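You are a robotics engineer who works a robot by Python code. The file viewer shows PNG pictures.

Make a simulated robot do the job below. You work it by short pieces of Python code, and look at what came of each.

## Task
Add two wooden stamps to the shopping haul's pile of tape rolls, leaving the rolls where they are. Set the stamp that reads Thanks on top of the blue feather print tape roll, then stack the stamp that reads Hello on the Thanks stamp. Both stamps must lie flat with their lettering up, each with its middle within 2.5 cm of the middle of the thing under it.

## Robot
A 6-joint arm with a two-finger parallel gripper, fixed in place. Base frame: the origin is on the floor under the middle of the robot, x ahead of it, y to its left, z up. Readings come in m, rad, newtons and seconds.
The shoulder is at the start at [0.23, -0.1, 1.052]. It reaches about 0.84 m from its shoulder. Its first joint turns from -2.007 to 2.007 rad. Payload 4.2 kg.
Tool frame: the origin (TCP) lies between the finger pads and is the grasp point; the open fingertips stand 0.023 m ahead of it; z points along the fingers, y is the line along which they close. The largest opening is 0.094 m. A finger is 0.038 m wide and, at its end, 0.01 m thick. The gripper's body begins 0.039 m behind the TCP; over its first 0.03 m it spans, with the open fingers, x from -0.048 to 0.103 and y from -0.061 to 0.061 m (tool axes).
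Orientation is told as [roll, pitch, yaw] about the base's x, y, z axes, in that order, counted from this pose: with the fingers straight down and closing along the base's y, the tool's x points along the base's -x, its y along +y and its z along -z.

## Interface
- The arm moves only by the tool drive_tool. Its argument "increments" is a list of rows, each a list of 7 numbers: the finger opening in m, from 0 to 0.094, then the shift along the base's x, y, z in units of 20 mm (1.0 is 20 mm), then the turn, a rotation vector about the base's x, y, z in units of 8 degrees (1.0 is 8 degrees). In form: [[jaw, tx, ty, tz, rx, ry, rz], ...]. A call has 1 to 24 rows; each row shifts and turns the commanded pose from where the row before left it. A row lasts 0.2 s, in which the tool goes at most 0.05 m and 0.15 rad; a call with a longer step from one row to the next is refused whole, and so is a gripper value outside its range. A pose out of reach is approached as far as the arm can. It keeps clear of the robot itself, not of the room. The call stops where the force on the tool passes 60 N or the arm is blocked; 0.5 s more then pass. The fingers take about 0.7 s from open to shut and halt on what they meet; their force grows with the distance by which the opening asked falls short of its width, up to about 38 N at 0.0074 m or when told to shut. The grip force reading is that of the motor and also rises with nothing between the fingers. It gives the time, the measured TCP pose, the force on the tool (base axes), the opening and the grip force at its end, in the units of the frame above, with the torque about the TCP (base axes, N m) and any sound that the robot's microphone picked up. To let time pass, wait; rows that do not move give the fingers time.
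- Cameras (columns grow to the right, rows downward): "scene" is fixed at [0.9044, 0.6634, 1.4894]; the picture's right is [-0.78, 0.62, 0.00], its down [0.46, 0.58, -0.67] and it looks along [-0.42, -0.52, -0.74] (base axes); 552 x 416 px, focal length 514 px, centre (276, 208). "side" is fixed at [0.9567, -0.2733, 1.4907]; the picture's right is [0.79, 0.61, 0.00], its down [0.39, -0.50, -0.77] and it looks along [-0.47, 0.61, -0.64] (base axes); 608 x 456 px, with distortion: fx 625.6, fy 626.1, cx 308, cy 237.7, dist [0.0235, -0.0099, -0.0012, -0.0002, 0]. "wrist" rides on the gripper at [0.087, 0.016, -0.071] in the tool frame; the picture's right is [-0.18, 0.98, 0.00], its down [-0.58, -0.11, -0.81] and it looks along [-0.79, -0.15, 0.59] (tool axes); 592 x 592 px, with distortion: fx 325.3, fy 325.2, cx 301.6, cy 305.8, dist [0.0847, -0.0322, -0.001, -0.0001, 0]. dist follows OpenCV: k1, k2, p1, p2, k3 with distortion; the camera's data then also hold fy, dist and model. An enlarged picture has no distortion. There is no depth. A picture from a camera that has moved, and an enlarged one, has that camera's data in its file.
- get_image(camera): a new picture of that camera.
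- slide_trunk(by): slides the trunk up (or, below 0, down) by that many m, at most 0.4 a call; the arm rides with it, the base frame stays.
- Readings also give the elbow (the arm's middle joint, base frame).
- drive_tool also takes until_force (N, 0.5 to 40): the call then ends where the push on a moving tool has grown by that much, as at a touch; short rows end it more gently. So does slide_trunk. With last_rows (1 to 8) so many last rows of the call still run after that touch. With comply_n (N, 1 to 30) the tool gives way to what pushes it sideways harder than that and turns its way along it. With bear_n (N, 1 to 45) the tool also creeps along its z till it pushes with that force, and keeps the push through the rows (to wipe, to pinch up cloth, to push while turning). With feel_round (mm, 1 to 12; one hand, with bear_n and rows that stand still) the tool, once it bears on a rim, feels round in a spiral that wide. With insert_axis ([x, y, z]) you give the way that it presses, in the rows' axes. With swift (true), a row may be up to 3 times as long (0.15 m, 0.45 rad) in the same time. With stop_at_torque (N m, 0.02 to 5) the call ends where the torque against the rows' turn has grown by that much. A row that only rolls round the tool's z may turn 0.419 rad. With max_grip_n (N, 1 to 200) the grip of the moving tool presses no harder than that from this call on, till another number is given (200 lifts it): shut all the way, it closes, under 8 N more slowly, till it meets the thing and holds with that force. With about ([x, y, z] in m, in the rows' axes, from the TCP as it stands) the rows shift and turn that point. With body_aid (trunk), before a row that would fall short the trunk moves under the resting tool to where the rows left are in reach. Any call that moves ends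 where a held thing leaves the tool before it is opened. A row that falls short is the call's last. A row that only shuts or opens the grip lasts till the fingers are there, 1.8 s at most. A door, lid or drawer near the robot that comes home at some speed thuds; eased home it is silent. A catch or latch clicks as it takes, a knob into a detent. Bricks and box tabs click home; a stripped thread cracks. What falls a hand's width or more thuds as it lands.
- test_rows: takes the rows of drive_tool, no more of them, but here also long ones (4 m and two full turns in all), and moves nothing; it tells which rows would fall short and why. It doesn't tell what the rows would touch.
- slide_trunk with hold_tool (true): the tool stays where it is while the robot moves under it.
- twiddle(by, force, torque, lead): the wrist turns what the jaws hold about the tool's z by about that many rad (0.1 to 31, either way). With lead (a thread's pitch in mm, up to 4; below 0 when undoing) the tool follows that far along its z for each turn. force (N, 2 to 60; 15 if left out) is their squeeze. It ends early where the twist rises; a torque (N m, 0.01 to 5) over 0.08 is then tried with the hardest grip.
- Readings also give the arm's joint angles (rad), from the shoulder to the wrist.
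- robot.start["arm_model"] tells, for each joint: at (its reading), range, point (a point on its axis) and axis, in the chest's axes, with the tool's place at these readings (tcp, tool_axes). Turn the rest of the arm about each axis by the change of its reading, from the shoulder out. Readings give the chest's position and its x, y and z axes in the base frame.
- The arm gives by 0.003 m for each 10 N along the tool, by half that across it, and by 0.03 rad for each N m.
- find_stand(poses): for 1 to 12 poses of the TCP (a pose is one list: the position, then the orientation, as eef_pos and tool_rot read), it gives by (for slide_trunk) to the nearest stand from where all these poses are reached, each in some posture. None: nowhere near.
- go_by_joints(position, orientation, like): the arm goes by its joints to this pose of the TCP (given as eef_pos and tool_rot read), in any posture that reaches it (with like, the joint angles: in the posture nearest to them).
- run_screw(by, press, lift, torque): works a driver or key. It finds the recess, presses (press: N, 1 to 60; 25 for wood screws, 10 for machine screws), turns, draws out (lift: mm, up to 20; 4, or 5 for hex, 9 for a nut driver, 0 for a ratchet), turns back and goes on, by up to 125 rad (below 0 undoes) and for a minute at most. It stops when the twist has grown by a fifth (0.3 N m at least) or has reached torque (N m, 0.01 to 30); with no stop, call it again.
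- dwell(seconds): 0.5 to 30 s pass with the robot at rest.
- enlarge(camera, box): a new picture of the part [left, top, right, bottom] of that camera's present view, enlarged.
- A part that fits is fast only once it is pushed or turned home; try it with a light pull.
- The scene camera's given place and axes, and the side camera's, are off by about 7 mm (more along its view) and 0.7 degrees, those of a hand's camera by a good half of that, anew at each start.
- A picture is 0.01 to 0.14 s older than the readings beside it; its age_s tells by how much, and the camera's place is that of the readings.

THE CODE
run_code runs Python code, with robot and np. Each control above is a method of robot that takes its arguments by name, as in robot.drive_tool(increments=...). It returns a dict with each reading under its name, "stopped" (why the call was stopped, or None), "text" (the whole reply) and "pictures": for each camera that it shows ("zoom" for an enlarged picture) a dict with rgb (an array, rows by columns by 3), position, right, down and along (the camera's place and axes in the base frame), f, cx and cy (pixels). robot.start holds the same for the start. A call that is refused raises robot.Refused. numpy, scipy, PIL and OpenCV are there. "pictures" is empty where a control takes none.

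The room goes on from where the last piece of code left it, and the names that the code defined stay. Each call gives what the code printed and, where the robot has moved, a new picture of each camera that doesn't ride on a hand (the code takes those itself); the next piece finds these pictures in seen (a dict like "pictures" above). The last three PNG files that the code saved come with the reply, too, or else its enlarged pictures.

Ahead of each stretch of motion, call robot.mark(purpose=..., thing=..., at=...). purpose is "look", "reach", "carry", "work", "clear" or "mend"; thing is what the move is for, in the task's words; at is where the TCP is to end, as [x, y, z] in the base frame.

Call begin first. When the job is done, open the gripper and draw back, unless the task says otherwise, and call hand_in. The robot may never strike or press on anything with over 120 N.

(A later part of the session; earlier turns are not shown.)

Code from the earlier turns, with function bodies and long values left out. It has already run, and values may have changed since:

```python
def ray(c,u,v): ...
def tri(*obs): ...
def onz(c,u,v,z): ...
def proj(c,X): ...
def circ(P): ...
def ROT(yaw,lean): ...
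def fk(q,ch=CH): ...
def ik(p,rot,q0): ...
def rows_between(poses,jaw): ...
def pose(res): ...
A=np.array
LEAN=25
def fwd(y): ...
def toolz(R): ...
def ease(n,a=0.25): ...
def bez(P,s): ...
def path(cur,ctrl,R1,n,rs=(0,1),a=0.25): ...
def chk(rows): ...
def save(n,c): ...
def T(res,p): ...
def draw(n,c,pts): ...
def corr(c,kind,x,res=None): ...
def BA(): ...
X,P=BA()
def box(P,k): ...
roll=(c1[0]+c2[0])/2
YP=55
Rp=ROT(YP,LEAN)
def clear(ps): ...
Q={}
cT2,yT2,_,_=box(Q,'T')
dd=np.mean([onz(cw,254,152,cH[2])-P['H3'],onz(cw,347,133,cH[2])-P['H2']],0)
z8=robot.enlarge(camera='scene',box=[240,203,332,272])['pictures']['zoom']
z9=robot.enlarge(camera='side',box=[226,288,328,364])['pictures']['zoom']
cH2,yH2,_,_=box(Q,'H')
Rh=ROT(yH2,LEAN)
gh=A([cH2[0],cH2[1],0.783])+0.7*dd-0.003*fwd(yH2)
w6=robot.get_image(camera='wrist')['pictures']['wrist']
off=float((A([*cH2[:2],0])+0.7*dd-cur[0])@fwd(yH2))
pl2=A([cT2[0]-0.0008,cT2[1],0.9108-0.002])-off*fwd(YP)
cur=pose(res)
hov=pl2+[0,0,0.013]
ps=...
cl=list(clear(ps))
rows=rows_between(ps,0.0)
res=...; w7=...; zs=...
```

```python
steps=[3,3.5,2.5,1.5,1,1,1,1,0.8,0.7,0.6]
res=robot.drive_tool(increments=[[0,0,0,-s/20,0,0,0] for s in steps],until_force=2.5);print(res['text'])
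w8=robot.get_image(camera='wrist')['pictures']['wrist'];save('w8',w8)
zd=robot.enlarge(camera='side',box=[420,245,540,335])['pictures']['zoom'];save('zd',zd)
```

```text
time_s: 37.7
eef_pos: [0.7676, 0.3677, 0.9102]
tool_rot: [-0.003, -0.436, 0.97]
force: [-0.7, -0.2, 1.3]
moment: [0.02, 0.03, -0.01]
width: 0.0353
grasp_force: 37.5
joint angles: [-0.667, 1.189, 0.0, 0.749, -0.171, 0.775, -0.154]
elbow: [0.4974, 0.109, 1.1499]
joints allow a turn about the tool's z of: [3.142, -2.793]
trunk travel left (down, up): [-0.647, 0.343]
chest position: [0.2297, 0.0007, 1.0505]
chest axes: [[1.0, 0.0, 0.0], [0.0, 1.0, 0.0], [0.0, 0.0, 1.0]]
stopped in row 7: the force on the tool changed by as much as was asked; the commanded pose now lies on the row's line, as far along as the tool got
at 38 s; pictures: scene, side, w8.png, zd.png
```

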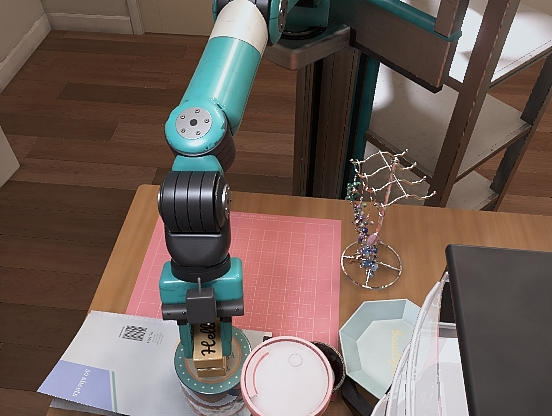

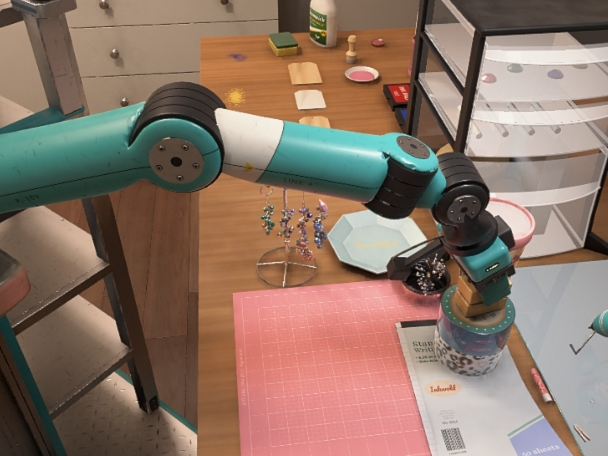

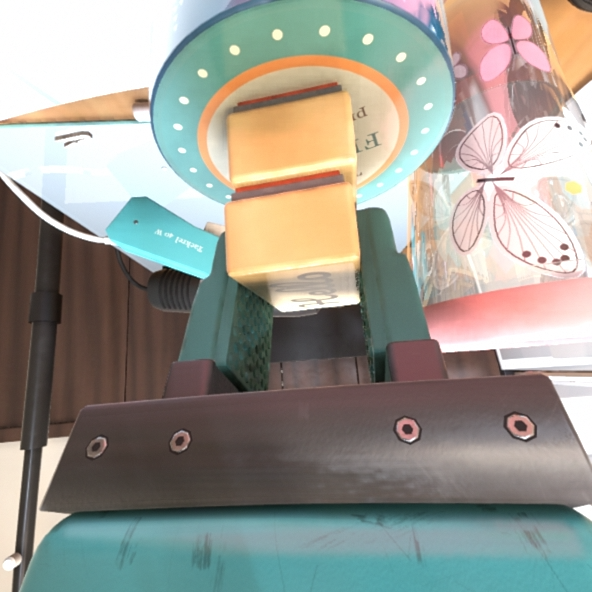

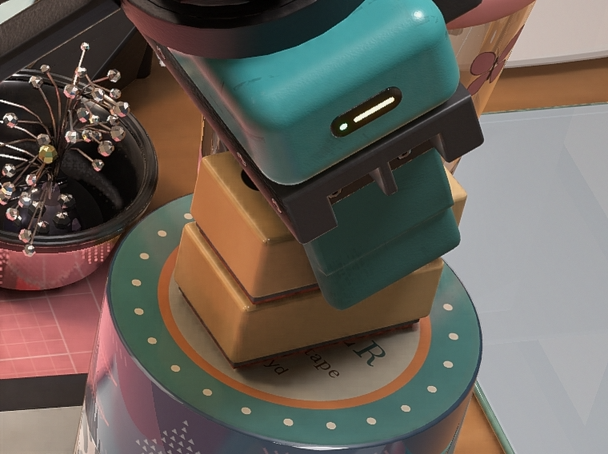

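```python
cur=pose(res);end=A([0.675,0.255,1.02])
ps=path(cur,[cur[0]-0.09*toolz(Rp),end],cur[1],9,a=0.4)
rows=[[0.064,0,0,0,0,0,0]]+rows_between(ps,[0.064]*3+[0.094]*6);chk(rows)
robot.mark(purpose='clear',thing='stamp that reads Hello',at=[float(x) for x in end])
res=robot.drive_tool(increments=rows);print(res['text'])
w9=robot.get_image(camera='wrist')['pictures']['wrist'];save('w9',w9)
zs=robot.enlarge(camera='scene',box=[160,310,270,393])['pictures']['zoom'];save('zs',zs)
zd=robot.enlarge(camera='side',box=[420,255,540,345])['pictures']['zoom'];save('zd',zd)
```

```text
max step 0.03458458939869103 max turn 0.0 every row is in reach
time_s: 40.4
eef_pos: [0.6764, 0.2552, 1.0198]
tool_rot: [-0.005, -0.441, 0.959]
force: [0.3, -0.1, -0.7]
moment: [0.03, 0.01, 0.01]
width: 0.0943
grasp_force: 0.0
joint angles: [-0.606, 0.576, 0.0, 1.593, -0.168, 0.548, -0.234]
elbow: [0.4095, 0.0235, 1.3275]
joints allow a turn about the tool's z of: [3.142, -2.618]
trunk travel left (down, up): [-0.647, 0.343]
chest position: [0.2298, 0.0007, 1.0505]
chest axes: [[1.0, 0.0, -0.0001], [0.0, 1.0, 0.0], [0.0001, 0.0, 1.0]]
at 40 s; pictures: scene, side, w9.png, zs.png, zd.png
```

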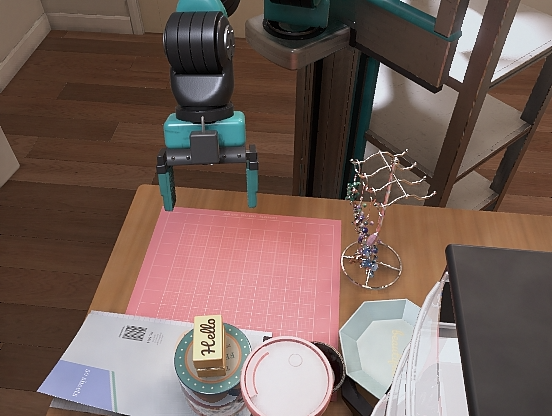

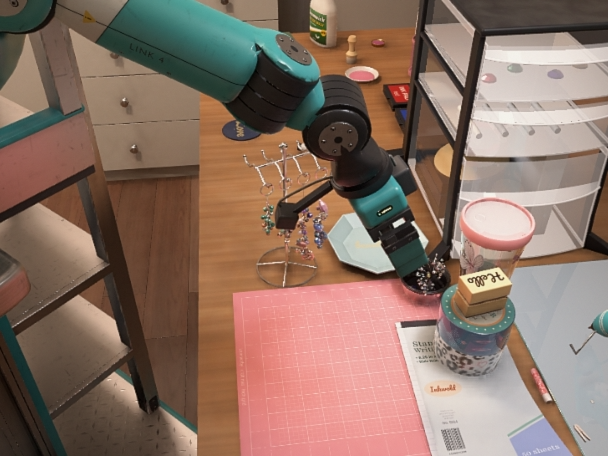

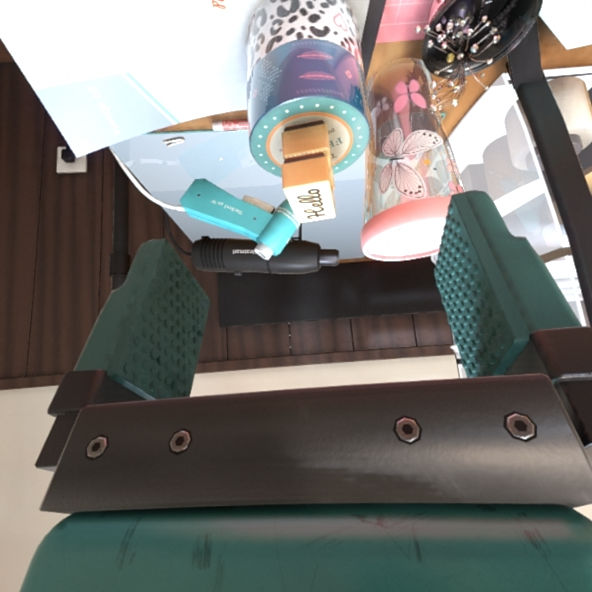

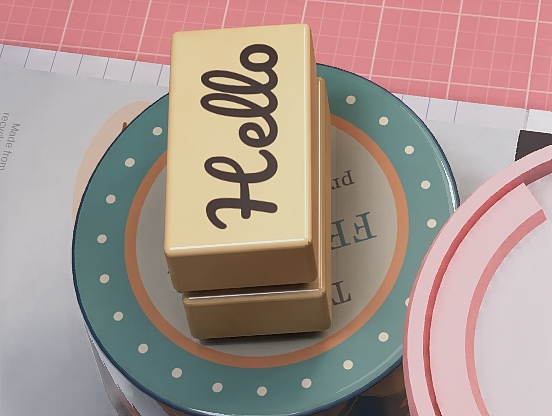

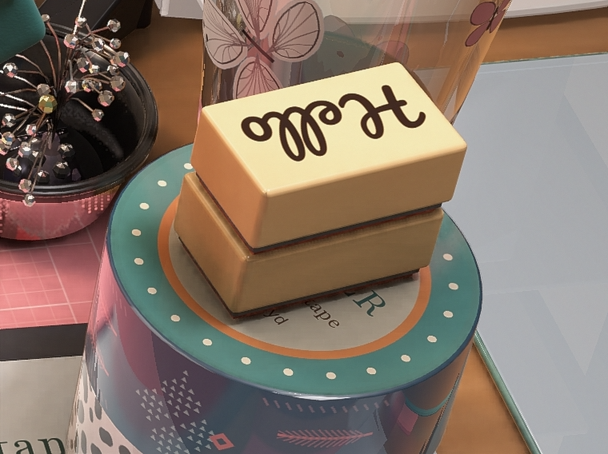

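```python
for i,(a,b) in enumerate([((163,249),(468,145)),((313,241),(399,61)),((310,23),(200,108)),((172,31),(266,195))]):
    Q['H%d'%i],e=tri((corr(zs,'scene',X),*a),(corr(zd,'side',X),*b));print(Q['H%d'%i],e)
print('Hello - Thanks',box(Q,'H')[0]-cT2,'Thanks - roll',cT2[:2]-roll)
```

```text
[0.8021 0.3824 0.9058] [0.0002, 0.0002]
[0.7727 0.4032 0.9051] [0.0005, 0.0005]
[0.7383 0.3527 0.9044] [0.0002, 0.0002]
[0.7676 0.3327 0.9048] [0.0003, 0.0003]
Hello - Thanks [ 0.0013 -0.0011  0.027 ] Thanks - roll [ 0.0008 -0.0004]
at 40 s; pictures: none, as the robot has not moved
```

Request:
hand_in()

```text
Handed in.
```

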